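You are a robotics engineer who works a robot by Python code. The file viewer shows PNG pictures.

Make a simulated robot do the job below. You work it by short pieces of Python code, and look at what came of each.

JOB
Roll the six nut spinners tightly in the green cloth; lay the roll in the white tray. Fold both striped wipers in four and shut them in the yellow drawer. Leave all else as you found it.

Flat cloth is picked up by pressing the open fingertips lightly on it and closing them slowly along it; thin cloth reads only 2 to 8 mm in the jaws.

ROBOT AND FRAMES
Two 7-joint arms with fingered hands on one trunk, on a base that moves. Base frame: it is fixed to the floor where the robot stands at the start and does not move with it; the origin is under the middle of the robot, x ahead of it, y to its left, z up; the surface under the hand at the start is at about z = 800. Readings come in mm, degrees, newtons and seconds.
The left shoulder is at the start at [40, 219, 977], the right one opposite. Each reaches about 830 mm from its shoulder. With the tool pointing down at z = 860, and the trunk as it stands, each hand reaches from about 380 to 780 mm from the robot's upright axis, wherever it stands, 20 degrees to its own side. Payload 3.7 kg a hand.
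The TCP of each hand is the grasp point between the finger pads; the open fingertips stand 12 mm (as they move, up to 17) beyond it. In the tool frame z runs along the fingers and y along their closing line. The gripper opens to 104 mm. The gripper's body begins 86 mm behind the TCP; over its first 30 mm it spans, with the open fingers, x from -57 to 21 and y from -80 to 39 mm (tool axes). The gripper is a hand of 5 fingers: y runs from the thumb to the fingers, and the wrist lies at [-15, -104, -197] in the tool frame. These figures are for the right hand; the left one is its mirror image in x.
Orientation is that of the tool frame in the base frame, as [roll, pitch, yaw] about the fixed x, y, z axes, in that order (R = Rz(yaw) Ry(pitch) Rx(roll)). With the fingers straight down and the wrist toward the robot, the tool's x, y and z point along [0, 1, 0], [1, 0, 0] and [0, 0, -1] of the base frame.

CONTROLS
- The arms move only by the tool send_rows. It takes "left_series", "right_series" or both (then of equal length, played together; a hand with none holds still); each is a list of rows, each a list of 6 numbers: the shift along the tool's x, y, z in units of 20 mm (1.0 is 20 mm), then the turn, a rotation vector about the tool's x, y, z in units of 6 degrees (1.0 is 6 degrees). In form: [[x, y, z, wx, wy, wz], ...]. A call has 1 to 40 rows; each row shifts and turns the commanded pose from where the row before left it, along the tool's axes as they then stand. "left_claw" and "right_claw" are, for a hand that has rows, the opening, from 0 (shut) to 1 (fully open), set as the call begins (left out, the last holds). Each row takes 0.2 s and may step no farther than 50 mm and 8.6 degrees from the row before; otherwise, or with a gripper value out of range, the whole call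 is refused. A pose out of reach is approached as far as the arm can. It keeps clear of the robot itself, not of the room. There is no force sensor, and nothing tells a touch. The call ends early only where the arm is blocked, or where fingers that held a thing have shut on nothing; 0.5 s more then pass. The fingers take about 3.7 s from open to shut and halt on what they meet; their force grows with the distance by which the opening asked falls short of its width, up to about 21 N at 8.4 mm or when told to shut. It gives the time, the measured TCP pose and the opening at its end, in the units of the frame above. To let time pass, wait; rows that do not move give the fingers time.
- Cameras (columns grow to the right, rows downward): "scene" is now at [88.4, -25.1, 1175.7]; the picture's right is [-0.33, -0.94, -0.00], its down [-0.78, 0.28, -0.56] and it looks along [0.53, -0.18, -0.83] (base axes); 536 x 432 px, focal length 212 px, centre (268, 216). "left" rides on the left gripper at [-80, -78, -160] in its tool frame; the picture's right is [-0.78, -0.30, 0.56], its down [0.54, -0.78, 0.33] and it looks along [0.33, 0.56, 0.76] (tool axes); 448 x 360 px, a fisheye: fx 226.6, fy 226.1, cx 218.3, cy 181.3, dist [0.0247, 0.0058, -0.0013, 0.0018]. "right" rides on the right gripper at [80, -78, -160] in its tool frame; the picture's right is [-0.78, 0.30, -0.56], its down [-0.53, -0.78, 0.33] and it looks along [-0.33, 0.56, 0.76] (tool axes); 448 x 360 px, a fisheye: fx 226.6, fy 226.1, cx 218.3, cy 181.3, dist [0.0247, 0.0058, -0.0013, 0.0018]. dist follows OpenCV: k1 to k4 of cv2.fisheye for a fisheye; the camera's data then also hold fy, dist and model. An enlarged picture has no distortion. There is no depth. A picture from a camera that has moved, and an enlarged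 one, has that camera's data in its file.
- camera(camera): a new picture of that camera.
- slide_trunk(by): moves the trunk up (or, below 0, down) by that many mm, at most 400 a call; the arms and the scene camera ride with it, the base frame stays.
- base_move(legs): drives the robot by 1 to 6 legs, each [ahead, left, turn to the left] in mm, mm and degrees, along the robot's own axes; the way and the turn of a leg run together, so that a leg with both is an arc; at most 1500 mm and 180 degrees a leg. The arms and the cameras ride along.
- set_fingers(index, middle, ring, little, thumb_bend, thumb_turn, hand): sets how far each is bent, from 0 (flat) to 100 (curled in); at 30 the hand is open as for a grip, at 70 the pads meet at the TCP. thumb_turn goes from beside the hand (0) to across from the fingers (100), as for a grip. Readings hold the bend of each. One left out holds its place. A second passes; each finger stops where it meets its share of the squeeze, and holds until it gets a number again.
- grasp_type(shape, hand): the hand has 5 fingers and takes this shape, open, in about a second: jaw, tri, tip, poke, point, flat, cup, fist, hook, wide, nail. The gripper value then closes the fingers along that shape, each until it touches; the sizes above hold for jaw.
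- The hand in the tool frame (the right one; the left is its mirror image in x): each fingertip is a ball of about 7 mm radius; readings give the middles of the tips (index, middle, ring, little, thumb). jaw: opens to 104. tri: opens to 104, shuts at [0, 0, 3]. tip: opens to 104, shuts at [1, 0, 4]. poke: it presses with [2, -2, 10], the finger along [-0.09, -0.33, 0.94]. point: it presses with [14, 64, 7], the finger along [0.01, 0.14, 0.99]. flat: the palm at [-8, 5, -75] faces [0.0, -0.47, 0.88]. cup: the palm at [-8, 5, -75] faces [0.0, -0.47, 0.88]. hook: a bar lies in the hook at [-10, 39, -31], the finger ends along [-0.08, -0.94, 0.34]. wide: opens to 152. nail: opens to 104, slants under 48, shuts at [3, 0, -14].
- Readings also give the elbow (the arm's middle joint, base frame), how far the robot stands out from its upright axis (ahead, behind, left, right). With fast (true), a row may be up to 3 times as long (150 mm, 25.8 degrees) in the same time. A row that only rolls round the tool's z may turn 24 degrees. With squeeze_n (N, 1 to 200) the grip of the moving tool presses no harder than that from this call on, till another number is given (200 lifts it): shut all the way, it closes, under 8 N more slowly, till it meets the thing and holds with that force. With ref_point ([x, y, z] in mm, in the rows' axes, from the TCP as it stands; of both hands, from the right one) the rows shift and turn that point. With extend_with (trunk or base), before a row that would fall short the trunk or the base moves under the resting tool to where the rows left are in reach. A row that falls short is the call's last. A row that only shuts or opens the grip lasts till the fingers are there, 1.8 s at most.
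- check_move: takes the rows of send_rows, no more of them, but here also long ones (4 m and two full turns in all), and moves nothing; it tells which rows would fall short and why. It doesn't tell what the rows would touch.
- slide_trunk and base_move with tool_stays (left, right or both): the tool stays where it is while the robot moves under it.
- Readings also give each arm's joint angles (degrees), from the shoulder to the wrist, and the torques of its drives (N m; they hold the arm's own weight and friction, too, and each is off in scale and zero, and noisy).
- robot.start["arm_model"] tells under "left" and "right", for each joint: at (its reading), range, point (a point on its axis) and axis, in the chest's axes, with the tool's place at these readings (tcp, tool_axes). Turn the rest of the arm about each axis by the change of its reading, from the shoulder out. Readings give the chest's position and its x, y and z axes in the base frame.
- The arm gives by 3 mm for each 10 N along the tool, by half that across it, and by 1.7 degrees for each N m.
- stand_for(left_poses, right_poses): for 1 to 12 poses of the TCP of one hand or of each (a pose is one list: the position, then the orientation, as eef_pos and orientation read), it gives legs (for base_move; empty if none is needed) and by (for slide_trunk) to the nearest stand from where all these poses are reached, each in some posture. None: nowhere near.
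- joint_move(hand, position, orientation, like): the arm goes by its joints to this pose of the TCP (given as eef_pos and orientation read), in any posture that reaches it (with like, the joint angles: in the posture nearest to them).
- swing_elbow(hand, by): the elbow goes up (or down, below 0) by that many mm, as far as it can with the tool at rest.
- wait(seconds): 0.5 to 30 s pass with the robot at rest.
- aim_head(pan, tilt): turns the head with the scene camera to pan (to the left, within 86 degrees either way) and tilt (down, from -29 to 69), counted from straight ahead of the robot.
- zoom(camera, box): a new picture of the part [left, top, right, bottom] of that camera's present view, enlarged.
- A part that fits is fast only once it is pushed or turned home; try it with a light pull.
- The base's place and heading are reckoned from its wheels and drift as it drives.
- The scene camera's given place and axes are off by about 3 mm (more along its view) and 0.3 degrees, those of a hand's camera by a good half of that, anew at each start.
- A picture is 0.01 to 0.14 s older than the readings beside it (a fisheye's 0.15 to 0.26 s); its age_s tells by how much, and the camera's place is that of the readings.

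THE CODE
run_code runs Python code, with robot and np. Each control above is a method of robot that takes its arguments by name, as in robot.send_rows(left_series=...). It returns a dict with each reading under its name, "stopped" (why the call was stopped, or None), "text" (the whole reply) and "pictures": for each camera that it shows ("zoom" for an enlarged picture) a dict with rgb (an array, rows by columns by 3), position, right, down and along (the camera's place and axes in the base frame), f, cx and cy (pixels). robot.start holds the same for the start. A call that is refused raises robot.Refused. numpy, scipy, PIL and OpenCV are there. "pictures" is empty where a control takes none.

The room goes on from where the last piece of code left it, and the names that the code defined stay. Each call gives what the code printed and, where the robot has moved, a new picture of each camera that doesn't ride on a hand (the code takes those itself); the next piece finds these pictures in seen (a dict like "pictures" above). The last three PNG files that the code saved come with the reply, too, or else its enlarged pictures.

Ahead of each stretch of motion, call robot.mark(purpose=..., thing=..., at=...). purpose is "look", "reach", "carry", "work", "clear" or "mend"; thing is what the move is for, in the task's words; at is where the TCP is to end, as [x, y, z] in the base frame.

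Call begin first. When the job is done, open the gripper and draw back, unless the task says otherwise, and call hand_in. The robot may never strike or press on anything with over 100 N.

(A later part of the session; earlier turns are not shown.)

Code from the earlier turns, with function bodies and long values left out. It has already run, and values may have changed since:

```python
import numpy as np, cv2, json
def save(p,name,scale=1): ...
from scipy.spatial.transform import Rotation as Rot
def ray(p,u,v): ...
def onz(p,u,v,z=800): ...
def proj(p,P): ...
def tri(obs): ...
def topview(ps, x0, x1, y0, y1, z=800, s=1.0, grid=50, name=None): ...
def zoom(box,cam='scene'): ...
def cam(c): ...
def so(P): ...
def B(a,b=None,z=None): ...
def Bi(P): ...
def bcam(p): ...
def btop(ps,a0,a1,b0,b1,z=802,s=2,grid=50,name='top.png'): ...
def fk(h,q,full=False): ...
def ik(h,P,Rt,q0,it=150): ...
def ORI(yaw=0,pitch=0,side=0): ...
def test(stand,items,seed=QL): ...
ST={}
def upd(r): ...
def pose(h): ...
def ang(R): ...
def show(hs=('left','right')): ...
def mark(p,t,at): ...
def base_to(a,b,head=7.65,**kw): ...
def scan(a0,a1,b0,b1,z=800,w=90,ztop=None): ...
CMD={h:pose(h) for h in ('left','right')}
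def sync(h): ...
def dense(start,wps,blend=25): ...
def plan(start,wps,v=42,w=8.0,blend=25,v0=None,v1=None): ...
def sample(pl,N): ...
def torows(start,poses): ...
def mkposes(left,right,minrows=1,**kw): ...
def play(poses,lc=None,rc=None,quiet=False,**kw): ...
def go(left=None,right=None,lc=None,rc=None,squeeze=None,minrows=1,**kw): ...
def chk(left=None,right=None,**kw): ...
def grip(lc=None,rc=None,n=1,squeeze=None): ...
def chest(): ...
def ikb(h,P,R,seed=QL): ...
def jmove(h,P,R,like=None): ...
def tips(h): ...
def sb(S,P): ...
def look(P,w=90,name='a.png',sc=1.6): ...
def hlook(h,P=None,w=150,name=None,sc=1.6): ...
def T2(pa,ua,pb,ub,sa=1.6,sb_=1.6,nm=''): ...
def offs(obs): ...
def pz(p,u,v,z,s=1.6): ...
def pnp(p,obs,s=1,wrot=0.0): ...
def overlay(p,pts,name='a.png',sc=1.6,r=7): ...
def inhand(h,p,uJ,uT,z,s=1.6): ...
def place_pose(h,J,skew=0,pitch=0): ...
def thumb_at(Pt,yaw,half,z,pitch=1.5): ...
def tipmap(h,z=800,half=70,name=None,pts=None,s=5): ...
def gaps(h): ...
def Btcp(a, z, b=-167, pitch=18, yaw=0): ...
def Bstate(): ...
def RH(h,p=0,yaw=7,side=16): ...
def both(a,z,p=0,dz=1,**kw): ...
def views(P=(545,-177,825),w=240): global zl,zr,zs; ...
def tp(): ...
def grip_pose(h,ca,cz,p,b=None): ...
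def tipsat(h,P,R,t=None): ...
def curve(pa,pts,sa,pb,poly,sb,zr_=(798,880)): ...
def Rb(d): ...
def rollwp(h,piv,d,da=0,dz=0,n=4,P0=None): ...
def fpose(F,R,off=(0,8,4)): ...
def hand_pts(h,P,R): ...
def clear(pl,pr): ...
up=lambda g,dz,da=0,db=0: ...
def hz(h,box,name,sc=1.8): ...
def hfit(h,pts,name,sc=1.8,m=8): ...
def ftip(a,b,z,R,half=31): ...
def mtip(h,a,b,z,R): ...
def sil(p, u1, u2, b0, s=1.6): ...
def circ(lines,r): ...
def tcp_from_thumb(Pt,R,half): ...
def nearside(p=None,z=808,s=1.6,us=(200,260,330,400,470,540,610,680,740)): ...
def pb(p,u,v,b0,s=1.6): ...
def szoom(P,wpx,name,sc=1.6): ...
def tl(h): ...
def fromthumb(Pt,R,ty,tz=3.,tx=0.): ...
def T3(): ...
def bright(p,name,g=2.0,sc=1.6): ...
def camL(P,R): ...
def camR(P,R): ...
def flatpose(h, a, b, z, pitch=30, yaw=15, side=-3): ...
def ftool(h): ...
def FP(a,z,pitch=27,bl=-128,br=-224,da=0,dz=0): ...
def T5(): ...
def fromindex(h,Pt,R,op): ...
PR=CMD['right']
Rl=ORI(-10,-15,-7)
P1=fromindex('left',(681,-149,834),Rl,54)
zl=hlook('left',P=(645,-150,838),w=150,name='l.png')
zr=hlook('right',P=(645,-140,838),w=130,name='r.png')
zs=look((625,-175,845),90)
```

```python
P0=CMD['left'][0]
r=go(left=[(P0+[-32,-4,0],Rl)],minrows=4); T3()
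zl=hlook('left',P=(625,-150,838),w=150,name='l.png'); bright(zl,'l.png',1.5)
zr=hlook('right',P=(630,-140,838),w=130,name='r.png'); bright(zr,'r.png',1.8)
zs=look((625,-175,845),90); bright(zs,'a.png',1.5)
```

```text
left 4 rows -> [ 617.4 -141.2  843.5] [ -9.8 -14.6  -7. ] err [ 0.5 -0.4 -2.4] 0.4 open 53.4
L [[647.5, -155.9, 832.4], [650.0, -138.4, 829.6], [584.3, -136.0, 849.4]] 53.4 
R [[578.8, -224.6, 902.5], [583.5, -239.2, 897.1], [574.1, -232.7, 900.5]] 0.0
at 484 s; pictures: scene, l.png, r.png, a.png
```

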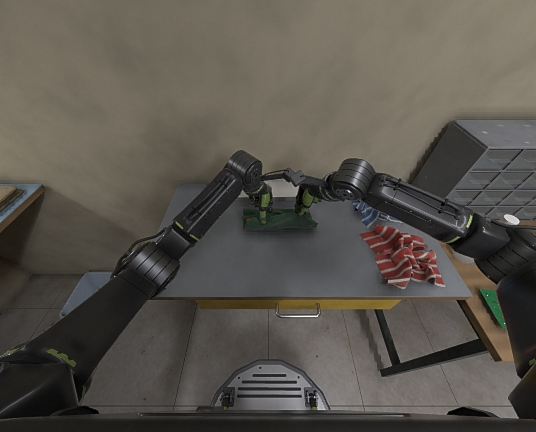

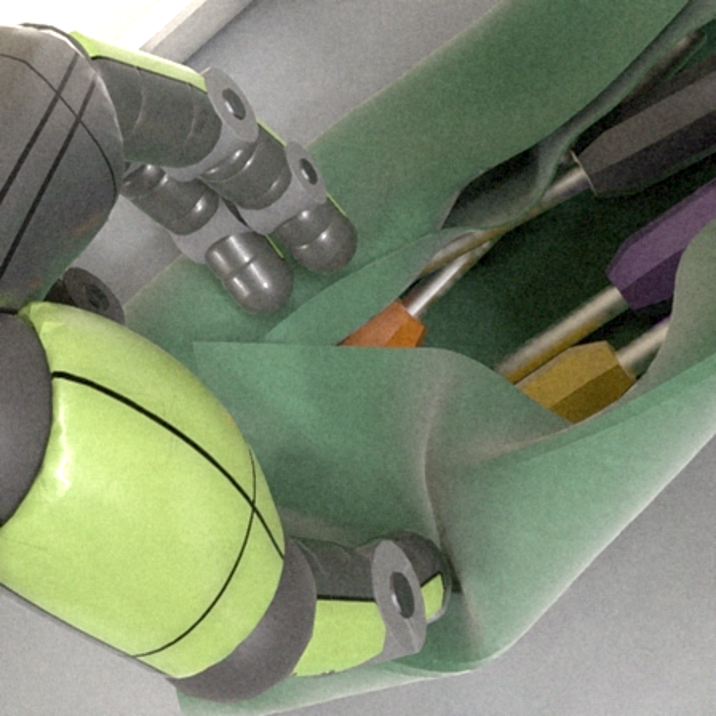

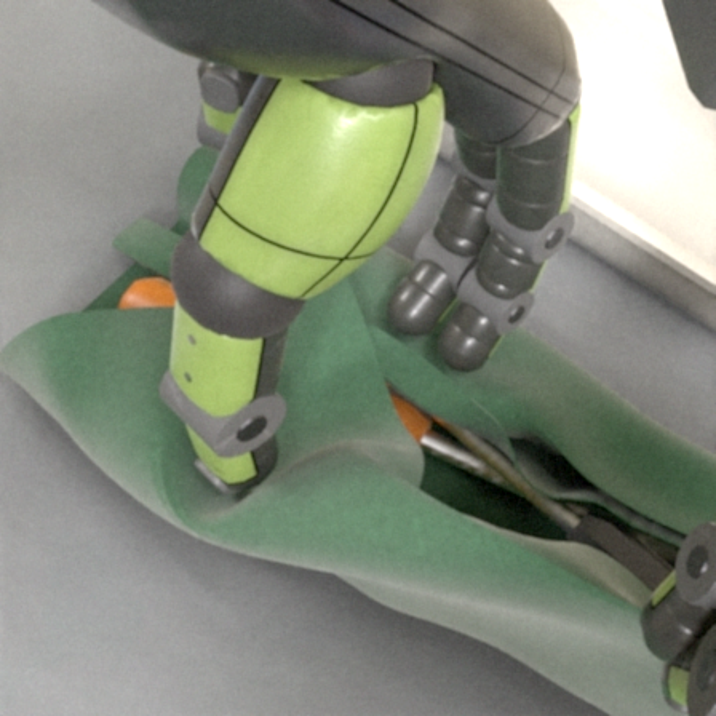

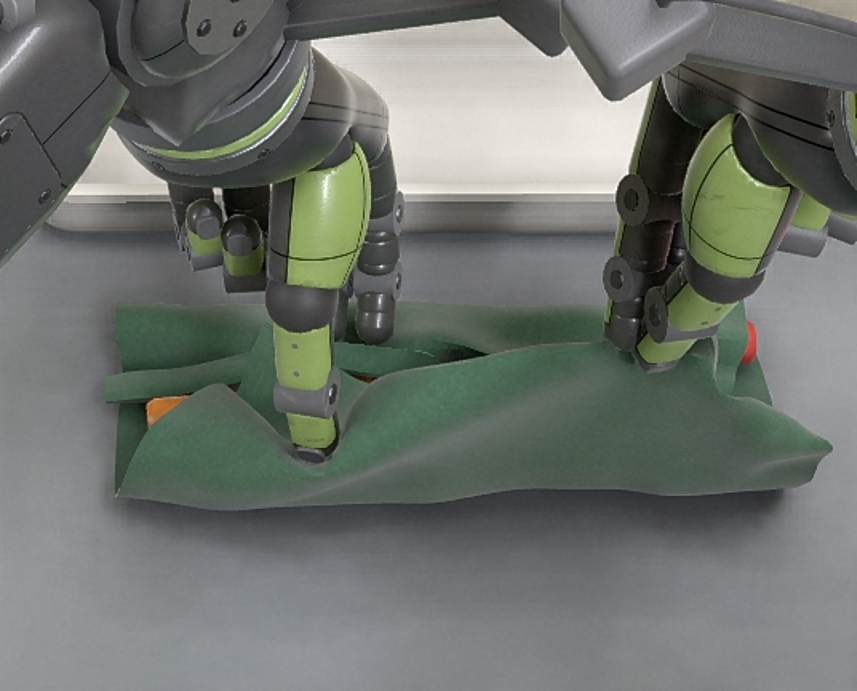

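```python
Ra=ORI(-10,-17,-5); Rb=ORI(-10,-12,-7)
Pa=fromthumb((583,-134,845),Ra,20); Pb=fromthumb((586,-134,848),Rb,8)
print(Pa,Pb,clear((Pa,Ra),CMD['right']),clear((Pb,Rb),CMD['right']))
P0=CMD['left'][0]
from scipy.spatial.transform import Slerp
def lin(A,Bq,n):
    sl=Slerp([0,1],Rot.from_matrix([A[1],Bq[1]]))
    return [(np.array(A[0],float)+(np.array(Bq[0],float)-np.array(A[0],float))*k/n, sl(k/n).as_matrix()) for k in range(1,n+1)]
ps=[CMD['left']]+lin(CMD['left'],(Pa,Ra),5)+lin((Pa,Ra),(Pb,Rb),4)+[(Pb,Rb)]*2
r=play({'left':ps},0,None,squeeze_n=18); print(gaps('left')); T3()
zl=hlook('left',P=(600,-150,845),w=150,name='l.png'); bright(zl,'l.png',1.5)
zr=hlook('right',P=(600,-140,845),w=160,name='r.png'); bright(zr,'r.png',1.8)
zs=look((625,-175,845),90); bright(zs,'a.png',1.5)
```

```text
[ 602.74143285 -137.21544647  842.01056309] [ 594.37946644 -135.10627789  849.24927638] 23.987295068684965 15.376964989373064
left 12 rows -> [ 594.8 -134.5  847.3] [ -9.7 -12.1  -7. ] err [ 0.4  0.6 -1.9] 0.3 open 0.0
(array([7.7, 9.3]), [[-7.7, 1.9, 4.0], [8.5, -1.8, 4.5], [-0.6, -0.9, 2.9]])
L [[594.6, -142.7, 843.9], [593.3, -126.2, 842.3], [593.2, -135.2, 844.7]] 0.0 
R [[578.9, -224.6, 902.5], [583.6, -239.2, 897.1], [574.2, -232.7, 900.5]] 0.0
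at 488 s; pictures: scene, l.png, r.png, a.png
```

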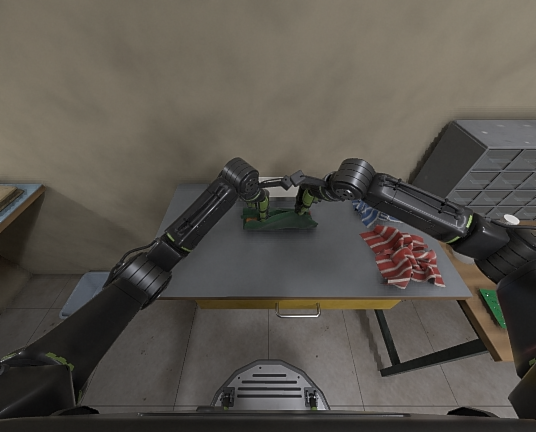

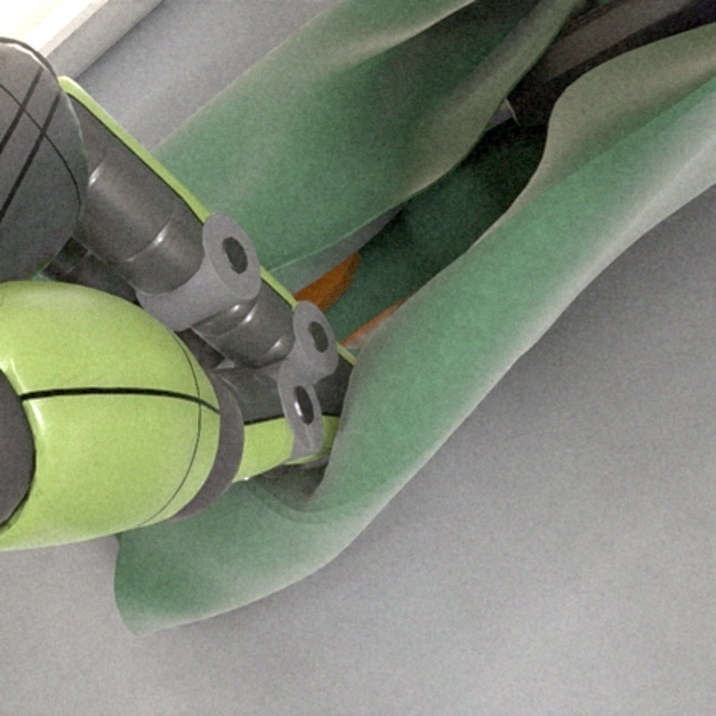

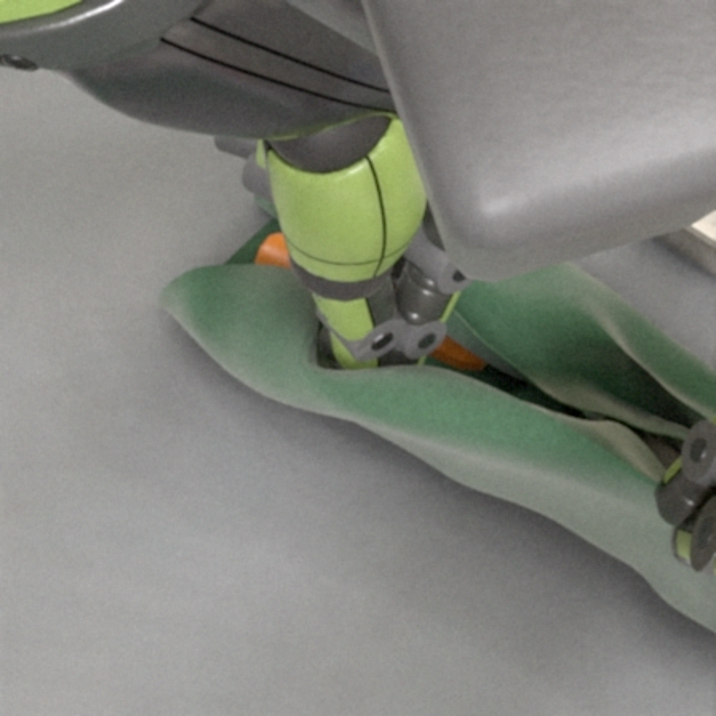

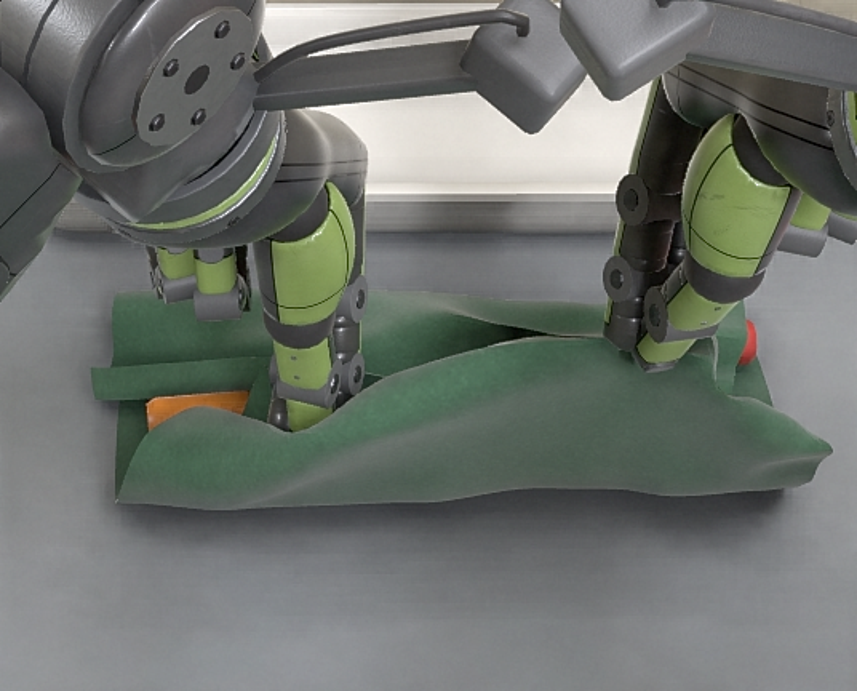

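```python
mark('mend','green cloth: lay the top layer back',(510,-236,880))
r=go(left=[((590,-120,880),ORI(-10,-5,-8)),((560,-85,895),ORI(-12,0,-10))],right=[((560,-235,903),ORI(7,0,12)),((520,-236,882),ORI(7,0,10))],lc=40,minrows=8); print(gaps('right')); T3()
zl=hlook('left',P=(580,-165,835),w=200,name='l.png'); bright(zl,'l.png',1.5)
zr=hlook('right',P=(570,-140,835),w=190,name='r.png'); bright(zr,'r.png',1.8)
zs=look((590,-175,835),110); bright(zs,'a.png',1.5)
```

```text
left 8 rows -> [559.5 -84.5 893.3] [-12.   -0.1  -9.7] err [-0.5  0.5 -1.7] 0.3 open 39.8
right 8 rows -> [ 522.3 -234.5  883. ] [ 6.6 -0.3  9.8] err [2.3 1.5 1. ] 0.5 open 0.0
(array([ 9.6, 11.9]), [[8.0, -0.9, 3.3], [-7.9, 2.1, 4.9], [0.2, -6.5, 3.5]])
L [[583.3, -100.1, 890.7], [587.0, -82.2, 888.3], [532.0, -78.9, 890.2]] 39.8 
R [[520.5, -226.2, 881.1], [525.2, -241.2, 876.8], [515.8, -234.5, 879.6]] 0.0
at 490 s; pictures: scene, l.png, r.png, a.png
```

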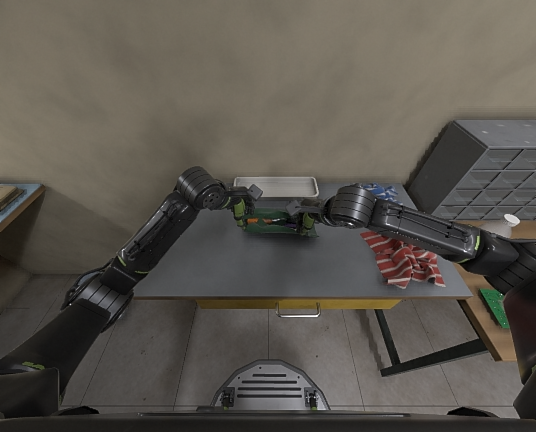

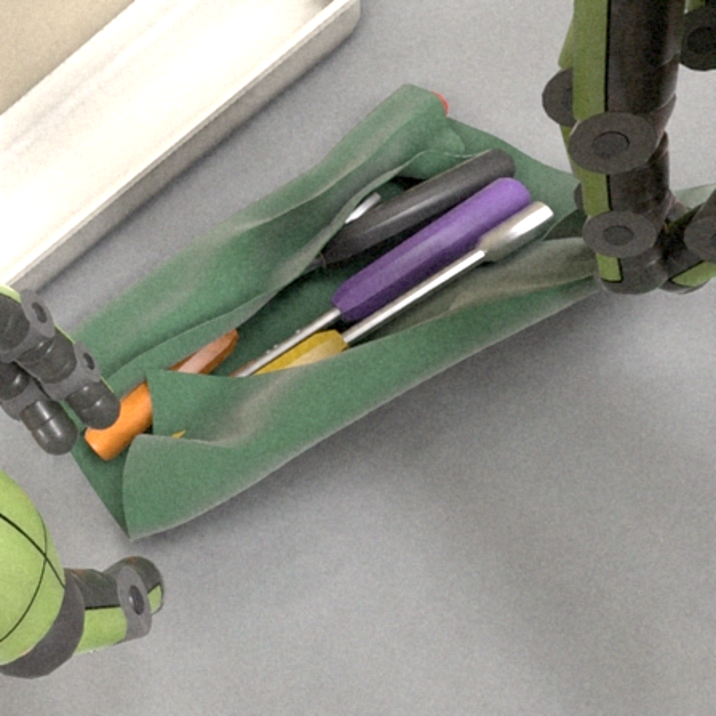

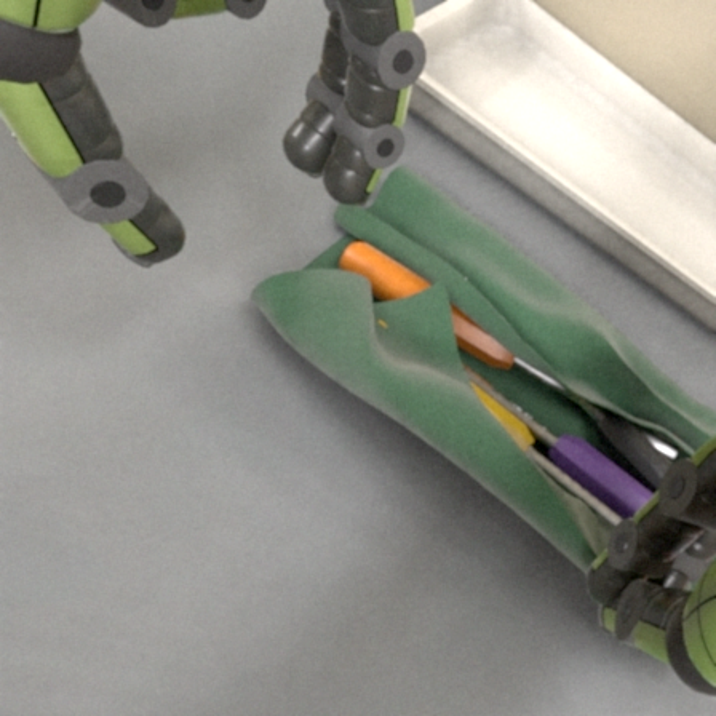

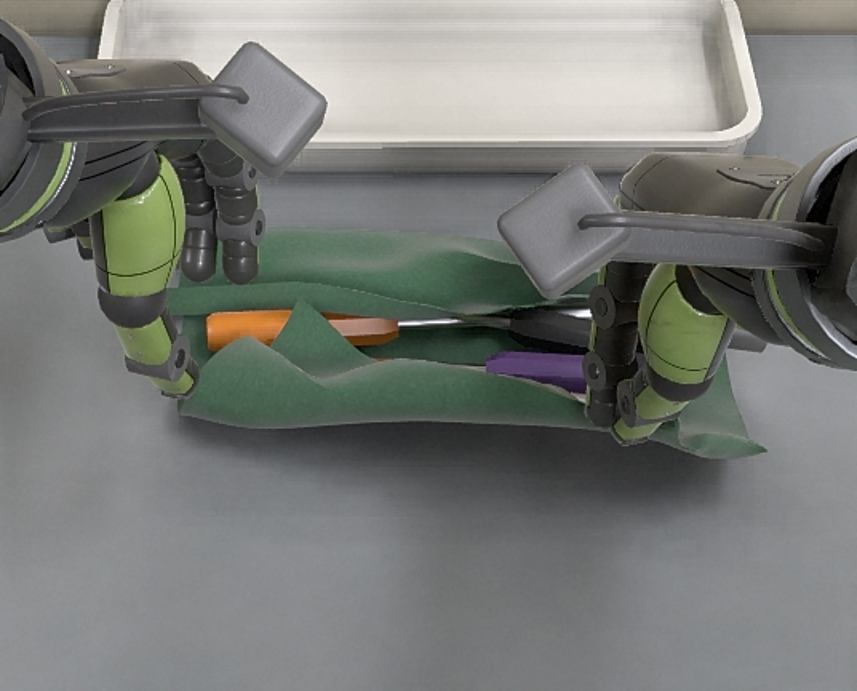

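```python
T2(zl,(148,371),zs,(302,301),nm='apex L-S'); T2(zl,(148,371),zr,(443,285),nm='apex L-R')
T2(zl,(135,436),zs,(247,338),nm='loop L-S'); T2(zl,(135,436),zr,(365,275),nm='loop L-R')
T2(zl,(152,433),zr,(373,300),nm='valley L-R')
T2(zl,(238,340),zs,(398,327),nm='orange neck L-S'); T2(zl,(238,340),zr,(512,360),nm='orange neck L-R')
T2(zl,(97,448),zs,(207,330),nm='orange end L-S'); T2(zl,(97,448),zr,(345,253),nm='orange end L-R')
T2(zl,(345,340),zr,(531,445),nm='yellow neck L-R'); T2(zl,(337,310),zs,(487,369),nm='purple neck L-S'); T2(zl,(337,310),zr,(555,443),nm='purple neck L-R')
T2(zl,(265,400),zr,(440,375),nm='ridge L-R')
zl2=hlook('left',P=(605,-120,825),w=80,name='l.png'); bright(zl2,'l.png',1.5)
zr2=hlook('right',P=(605,-120,825),w=80,name='r.png'); bright(zr2,'r.png',1.8)
```

```text
apex L-S [ 626.6 -120.1  824.2] [0.3 0.3]
apex L-R [ 613.1 -118.9  840.9] [2.6 2.6]
loop L-S [603.6 -98.4 826.9] [0.4 0.4]
loop L-R [589.6 -99.9 848.6] [2. 2.]
valley L-R [ 589.7 -104.9  839.9] [3.1 3.1]
orange neck L-S [ 615.  -159.9  819. ] [1.9 1.9]
orange neck L-R [ 606.3 -155.9  831.5] [0.5 0.5]
orange end L-S [615.8 -80.4 817.5] [0.7 0.7]
orange end L-R [602.2 -83.3 836.3] [2.5 2.5]
yellow neck L-R [ 574.6 -182.7  837.4] [1. 1.]
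purple neck L-S [ 602.5 -199.3  807.3] [0.3 0.3]
purple neck L-R [ 587.4 -190.2  831.1] [2.8 2.8]
ridge L-R [ 567.4 -144.4  854.3] [1.1 1.1]
at 490 s; pictures: l.png, r.png
```

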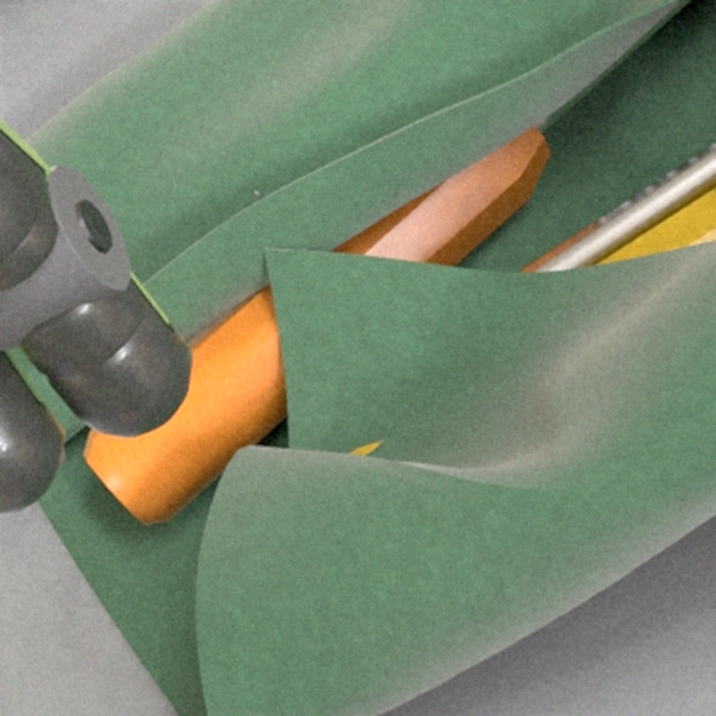

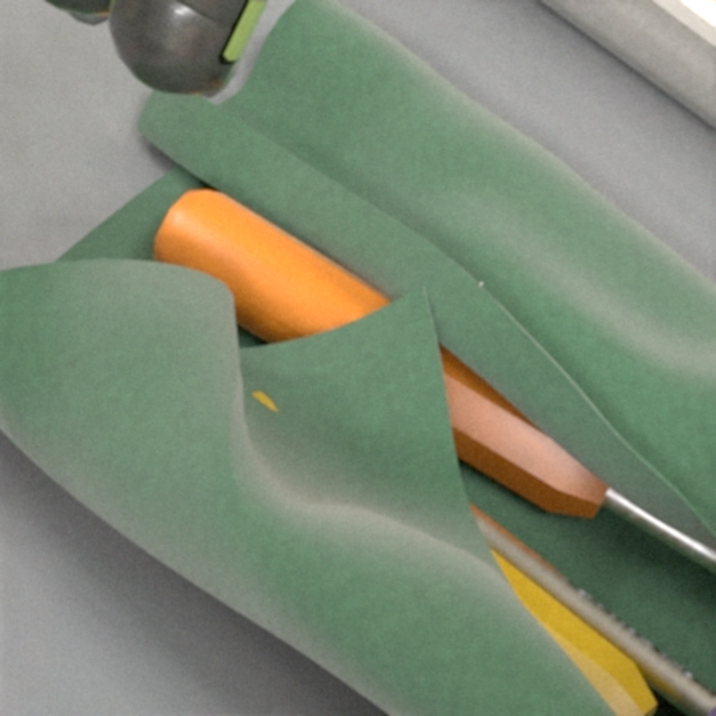

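```python
r=go(right=[((492,-238,858),ORI(7,0,10))],left=[((560,-100,880),ORI(-12,0,-8))],minrows=4); print(gaps('right')); T3()
zl=hlook('left',P=(570,-140,830),w=150,name='l.png'); bright(zl,'l.png',1.5)
zr=hlook('right',P=(570,-130,830),w=130,name='r.png'); bright(zr,'r.png',1.8)
zs=look((570,-175,835),110); bright(zs,'a.png',1.5)
```

```text
left 4 rows -> [560.4 -99.7 877.9] [-11.9   0.3  -8. ] err [ 0.4  0.3 -2.1] 0.3 open 39.8
right 4 rows -> [ 494.5 -236.4  858.9] [ 6.6 -0.4  9.9] err [2.5 1.6 0.9] 0.6 open 0.0
(array([ 9.6, 11.9]), [[8.0, -0.9, 3.3], [-7.9, 2.1, 4.9], [0.2, -6.5, 3.5]])
L [[584.3, -115.1, 875.2], [587.9, -97.2, 873.4], [532.9, -94.0, 874.6]] 39.8 
R [[492.6, -228.1, 857.0], [497.4, -243.1, 852.7], [488.0, -236.4, 855.5]] 0.0
at 491 s; pictures: scene, l.png, r.png, a.png
```

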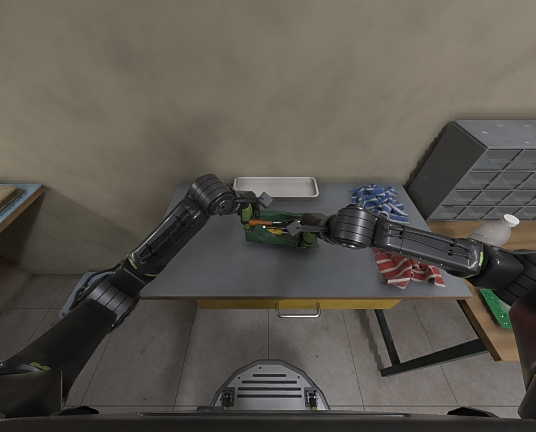

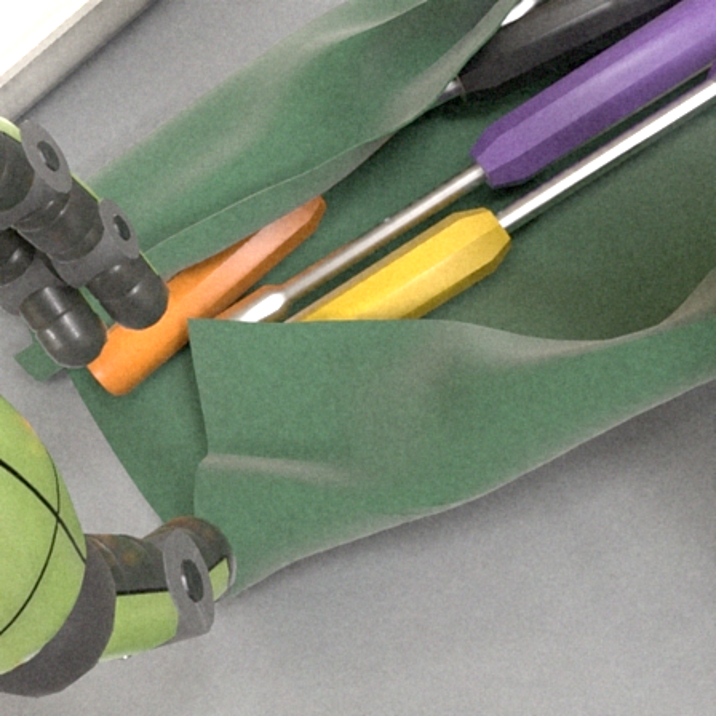

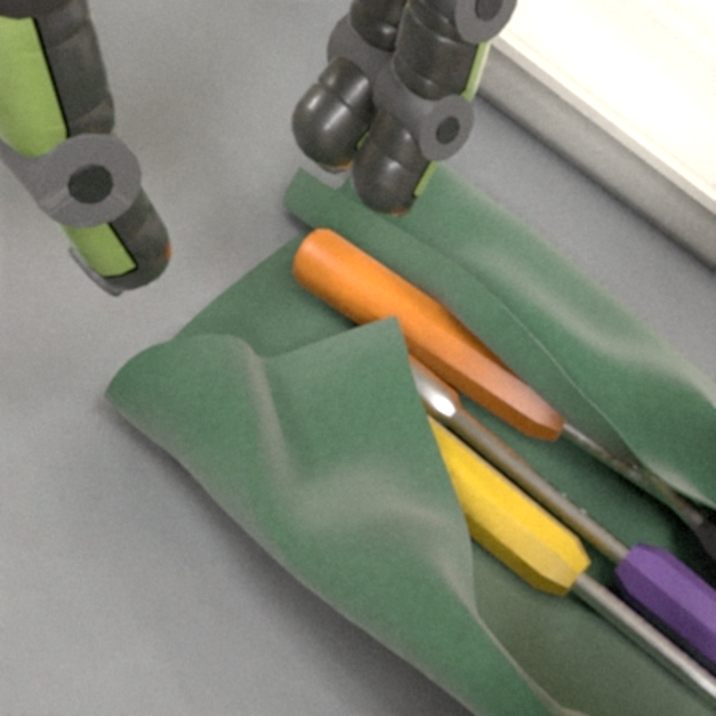

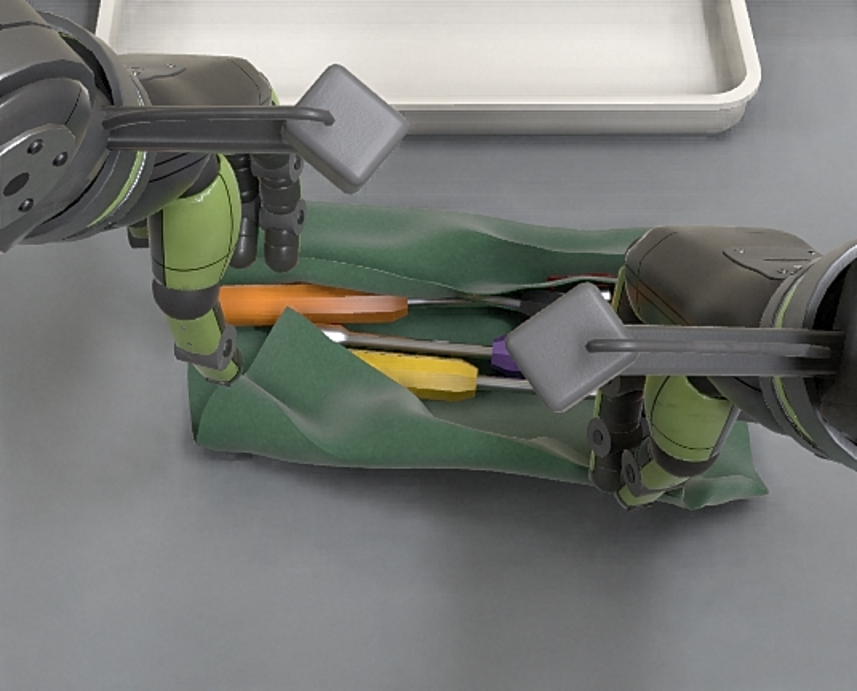

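```python
T2(zl,(190,320),zs,(288,306),nm='apex L-S')
for nm,uv,z in [('yellow mid',(420,373),812),('yellow neck',(476,381),812),('yellow near side',(430,398),806),('orange L',(221,303),812),('orange neck',(408,305),812),('purple neck',(492,354),812),('edge1',(350,350),826),('edge2',(400,390),828),('edge3',(435,416),832),('edge4',(520,440),840),('fold L',(197,440),805),('fold2',(320,465),815),('fold3',(450,468),830),('far L',(310,203),815),('far M',(450,212),815),('far R',(600,230),815)]:
    print(nm,np.round(pz(zs,*uv,z)))
T2(zl,(430,321),zr,(470,545),nm='edge L-R');T2(zl,(505,232),zr,(577,578),nm='yellow neck L-R');T2(zl,(505,232),zs,(476,381),nm='yellow neck L-S')
T2(zl,(190,320),zr,(397,318),nm='apex L-R')
T2(zl,(590,342),zr,(500,650),nm='edge far L-R')
```

```text
apex L-S [ 603.5 -115.7  823.2] [0.6 0.6]
yellow mid [ 577. -170.  812.]
yellow neck [ 572. -194.  812.]
yellow near side [ 568. -175.  806.]
orange L [615. -85. 812.]
orange neck [ 614. -166.  812.]
purple neck [ 587. -201.  812.]
edge1 [ 578. -141.  826.]
edge2 [ 556. -162.  828.]
edge3 [ 540. -175.  832.]
edge4 [ 523. -207.  840.]
fold L [548. -79. 805.]
fold2 [ 529. -130.  815.]
fold3 [ 517. -180.  830.]
far L [ 671. -123.  815.]
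far M [ 666. -186.  815.]
far R [ 655. -252.  815.]
edge L-R [ 562.4 -161.1  812. ] [4.2 4.2]
yellow neck L-R [ 564.5 -187.7  822.9] [3.8 3.8]
yellow neck L-S [ 572.2 -193.2  812.1] [0.3 0.3]
apex L-R [ 597.2 -113.9  827.2] [4.4 4.4]
edge far L-R [ 532.1 -182.6  826.5] [2.6 2.6]
at 491 s; pictures: none, as the robot has not moved
```

```python
Rl=ORI(-85,0,0)
Pl=fromthumb((582,-121,829),Rl,24/2+8.7); print(Pl,clear((Pl,Rl),CMD['right']))
r=chk(left=[(Pl+[0,0,30],Rl),(Pl,Rl)])
for y in (-85,-75):
    R=ORI(y,0,0); print(y,ikb('left',Pl,R,ST['left_joints']) if 'left_joints' in ST else None)
print([k for k in ST])
```

```text
[ 583.80412387 -141.62123025  832.        ] 29.638960341564633
10 rows: every row is in reach
left fingertips at the last pose, as now bent (base frame): [[595.0, -90.0, 826.0], [613.0, -86.0, 826.0], [621.0, -50.0, 885.0], [632.0, -46.0, 892.0], [592.0, -35.0, 827.0]]
-85 None
-75 None
['stopped', 'time_s', 'left_eef_pos', 'left_orientation', 'left_opening', 'left_shape', 'left_bend', 'left_fingertips', 'left_joint angles', 'left_joint torques', 'left_elbow', 'right_eef_pos', 'right_orientation', 'right_opening', 'right_shape', 'right_bend', 'right_fingertips', 'right_joint angles', 'right_joint torques', 'right_elbow', 'trunk travel left (down, up)', 'robot x, y, heading', 'stands out', 'chest position', 'chest axes', 'head pan, tilt', 'arm_model', "left joints allow a turn about the tool's z of", "right joints allow a turn about the tool's z of"]
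at 491 s; pictures: scene
```

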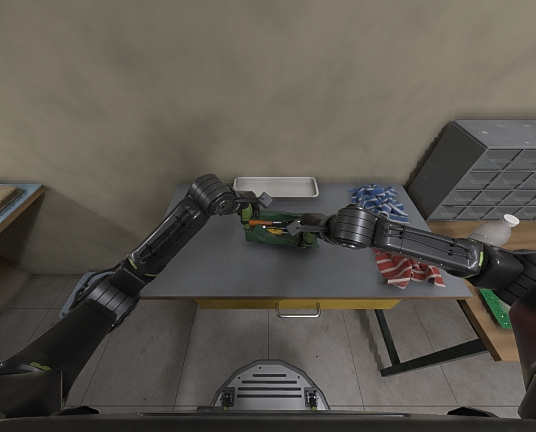

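```python
Pl=fromthumb((581,-121,836),Rl,24/2+8.7)
mark('reach','green cloth: left corner of the top layer',Pl)
mid=(np.array([572,-120,872.]),ORI(-55,0,-4))
print(clear(mid,CMD['right']))
r=go(left=[mid,(Pl,Rl)],lc=24); T3()
zl=hlook('left',P=(582,-138,825),w=110,name='l.png'); bright(zl,'l.png',1.5)
zr=hlook('right',P=(580,-135,825),w=100,name='r.png'); bright(zr,'r.png',1.8)
zs=look((575,-140,825),60); bright(zs,'a.png',1.5)
```

```text
62.197445029433666
left 10 rows -> [ 584.1 -141.4  837.4] [-85.1   0.1   0.2] err [ 1.3  0.2 -1.6] 0.2 open 22.2
L [[576.4, -160.8, 833.2], [594.5, -158.6, 833.0], [581.8, -121.1, 834.3]] 22.2 
R [[493.0, -228.3, 857.1], [497.8, -243.2, 852.8], [488.3, -236.5, 855.6]] 0.0
at 494 s; pictures: scene, l.png, r.png, a.png
```

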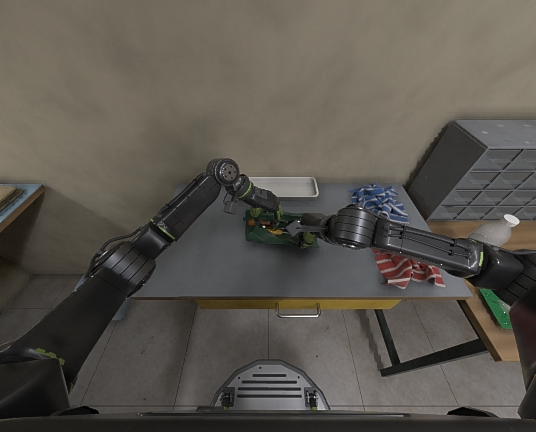

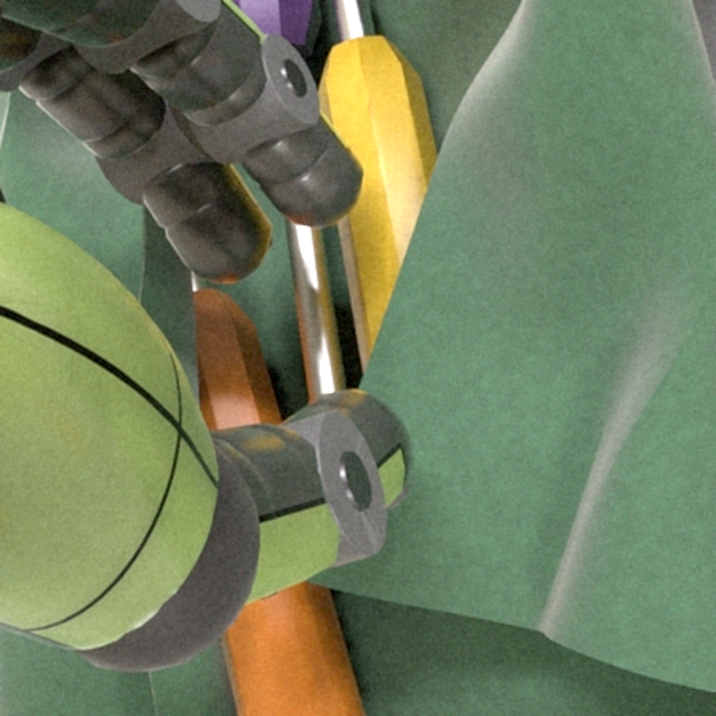

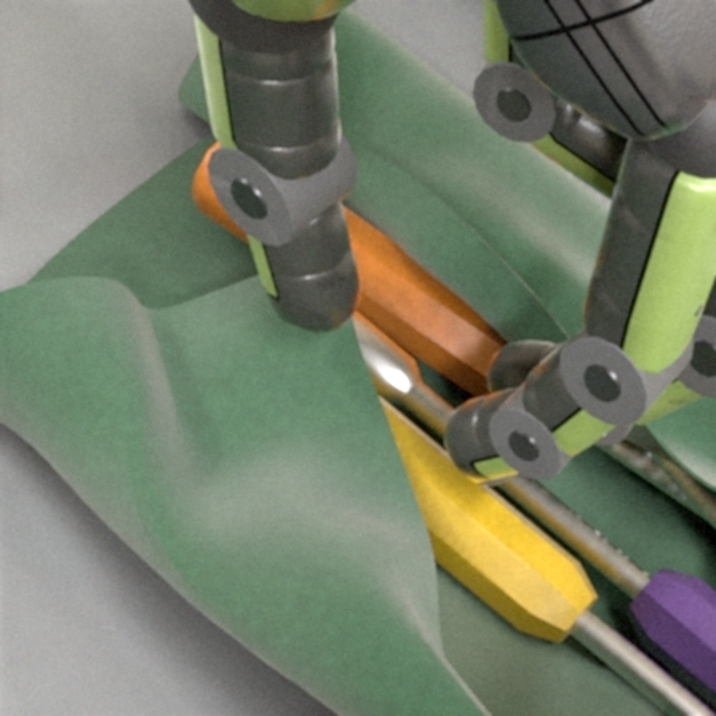

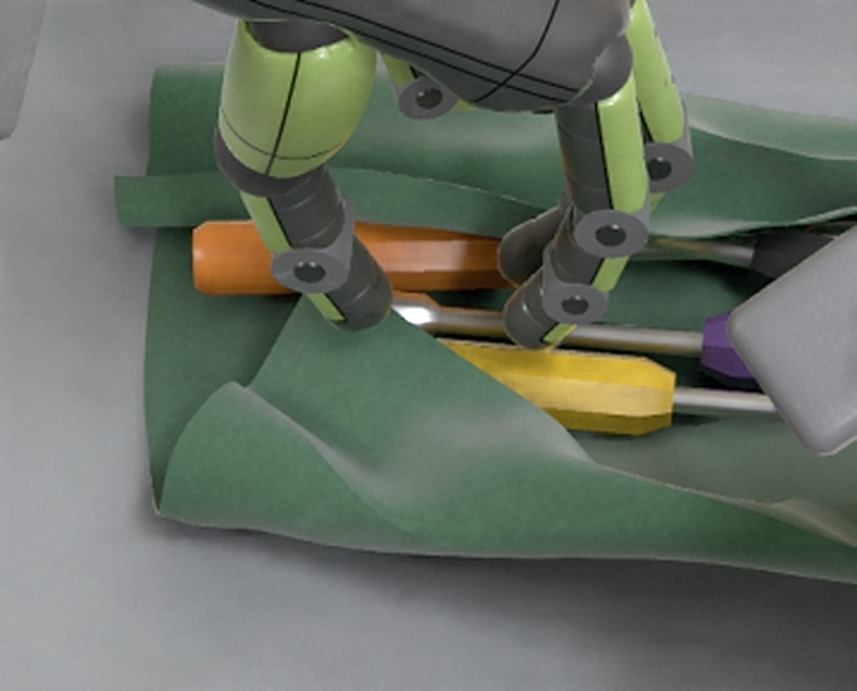

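```python
print('thumb app',pz(zs,360,298,834).round(1),'index',pz(zs,532,318,833).round(1))
print('yellow S',pz(zs,600,391,811).round(1),pz(zs,673,398,811).round(1))
print('yellow L',pz(zl,365,45,811).round(1),pz(zl,385,150,811).round(1))
for uv in [(435,160),(400,270),(362,385),(315,582),(545,632)]: print(uv,pz(zl,*uv,822).round(1))
```

```text
thumb app [ 583.4 -123.3  834. ] index [ 578.5 -161.6  833. ]
yellow S [ 575.  -177.3  811. ] [ 573.  -193.7  811. ]
yellow L [ 570.8 -190.8  811. ] [ 573.2 -171.3  811. ]
(435, 160) [ 561.6 -159.9  822. ]
(400, 270) [ 572.3 -146.5  822. ]
(362, 385) [ 583.4 -133.1  822. ]
(315, 582) [ 598.8 -110.1  822. ]
(545, 632) [568.2 -94.2 822. ]
at 494 s; pictures: none, as the robot has not moved
```

```python
P0=CMD['left'][0]+[-3,0,-8.5]
mark('work','green cloth: pinch the left corner',P0)
r=go(left=[(P0,Rl)],minrows=3); T3()
r=go(left=[(P0+[-1,14,0],Rl)],lc=0,squeeze=16,minrows=6); print(gaps('left')); T3()
zl=hlook('left',P=(580,-128,828),w=110,name='l.png'); bright(zl,'l.png',1.5)
zr=hlook('right',P=(580,-130,828),w=100,name='r.png'); bright(zr,'r.png',1.8)
zs=look((575,-140,825),60); bright(zs,'a.png',1.5)
```

```text
left 3 rows -> [ 580.7 -141.4  828.9] [-85.1   0.1   0.1] err [ 0.9  0.3 -1.6] 0.2 open 22.2
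L [[573.1, -160.8, 824.7], [591.2, -158.5, 824.4], [578.5, -121.1, 825.8]] 22.2 
R [[493.0, -228.3, 857.1], [497.8, -243.2, 852.8], [488.3, -236.5, 855.6]] 0.0
left 6 rows -> [ 579.4 -126.7  829.1] [-85.    0.1   0.2] err [ 0.6  1.  -1.4] 0.2 open 0.0
(array([11.9, 10.6]), [[-10.3, 0.6, 4.1], [9.4, -0.2, 4.7], [0.1, -5.1, 3.1]])
L [[569.2, -128.2, 825.0], [588.8, -125.6, 824.4], [579.1, -121.6, 826.0]] 0.0 
R [[493.0, -228.2, 857.1], [497.8, -243.1, 852.8], [488.4, -236.4, 855.6]] 0.0
at 497 s; pictures: scene, l.png, r.png, a.png
```

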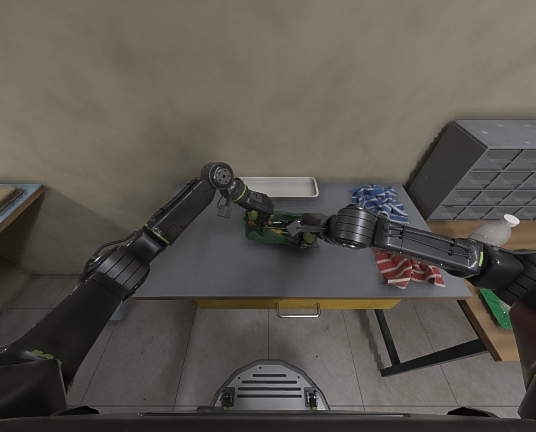

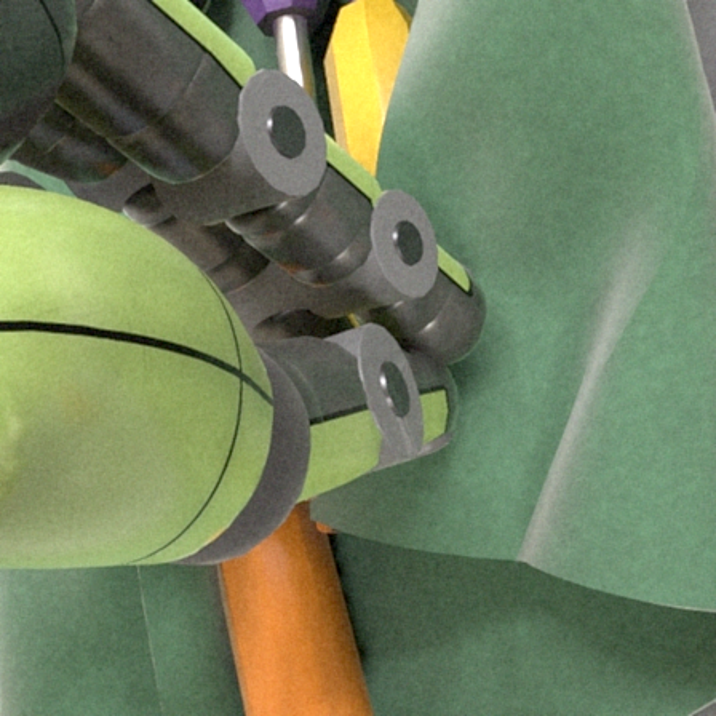

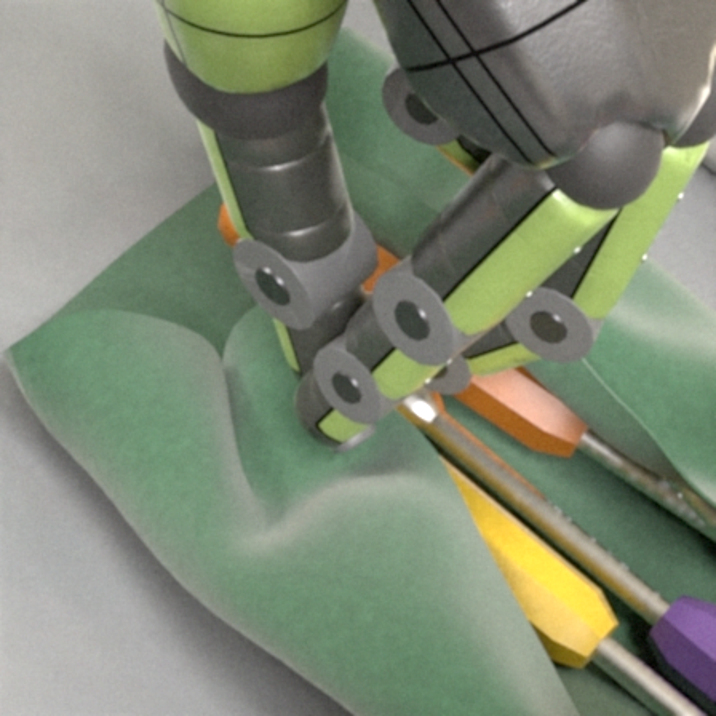

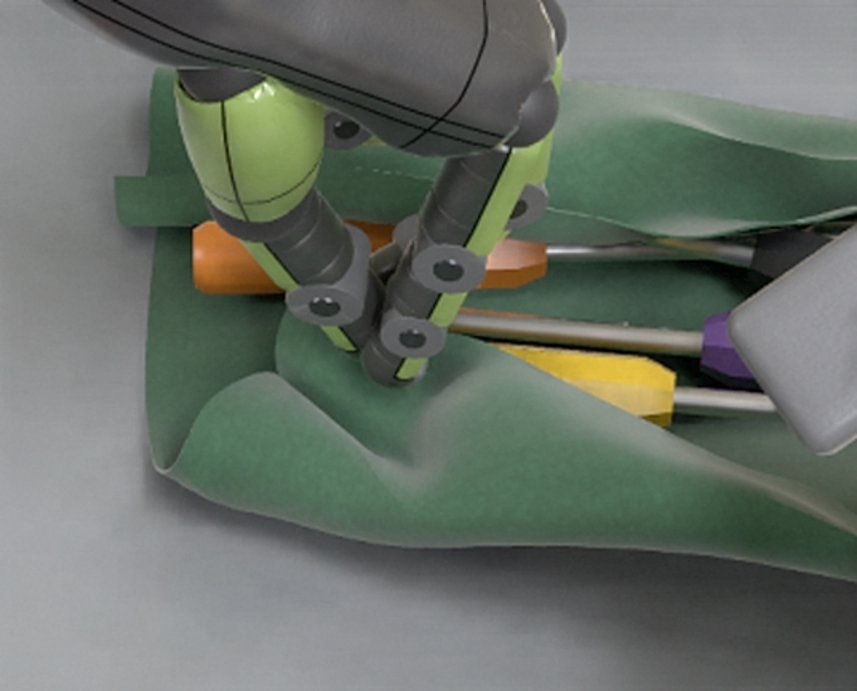

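```python
P0=CMD['left'][0]
r=go(left=[(P0+[-4,3,18],Rl)],minrows=3); print(gaps('left')); T3()
zl=hlook('left',P=(578,-125,835),w=120,name='l.png'); bright(zl,'l.png',1.5)
zr=hlook('right',P=(578,-130,832),w=100,name='r.png'); bright(zr,'r.png',1.8)
zs=look((575,-140,825),60); bright(zs,'a.png',1.5)
```

```text
left 3 rows -> [ 575.5 -123.8  846.8] [-85.    0.1   0.2] err [ 0.7  0.8 -1.7] 0.2 open 0.0
(array([10.3, 10.4]), [[-8.9, 4.0, 3.1], [9.2, 1.4, 2.9], [-0.6, -2.1, 2.5]])
L [[567.0, -128.6, 843.7], [584.8, -124.4, 843.9], [574.8, -121.8, 844.3]] 0.0 
R [[493.0, -228.3, 857.1], [497.8, -243.2, 852.8], [488.3, -236.5, 855.6]] 0.0
at 499 s; pictures: scene, l.png, r.png, a.png
```

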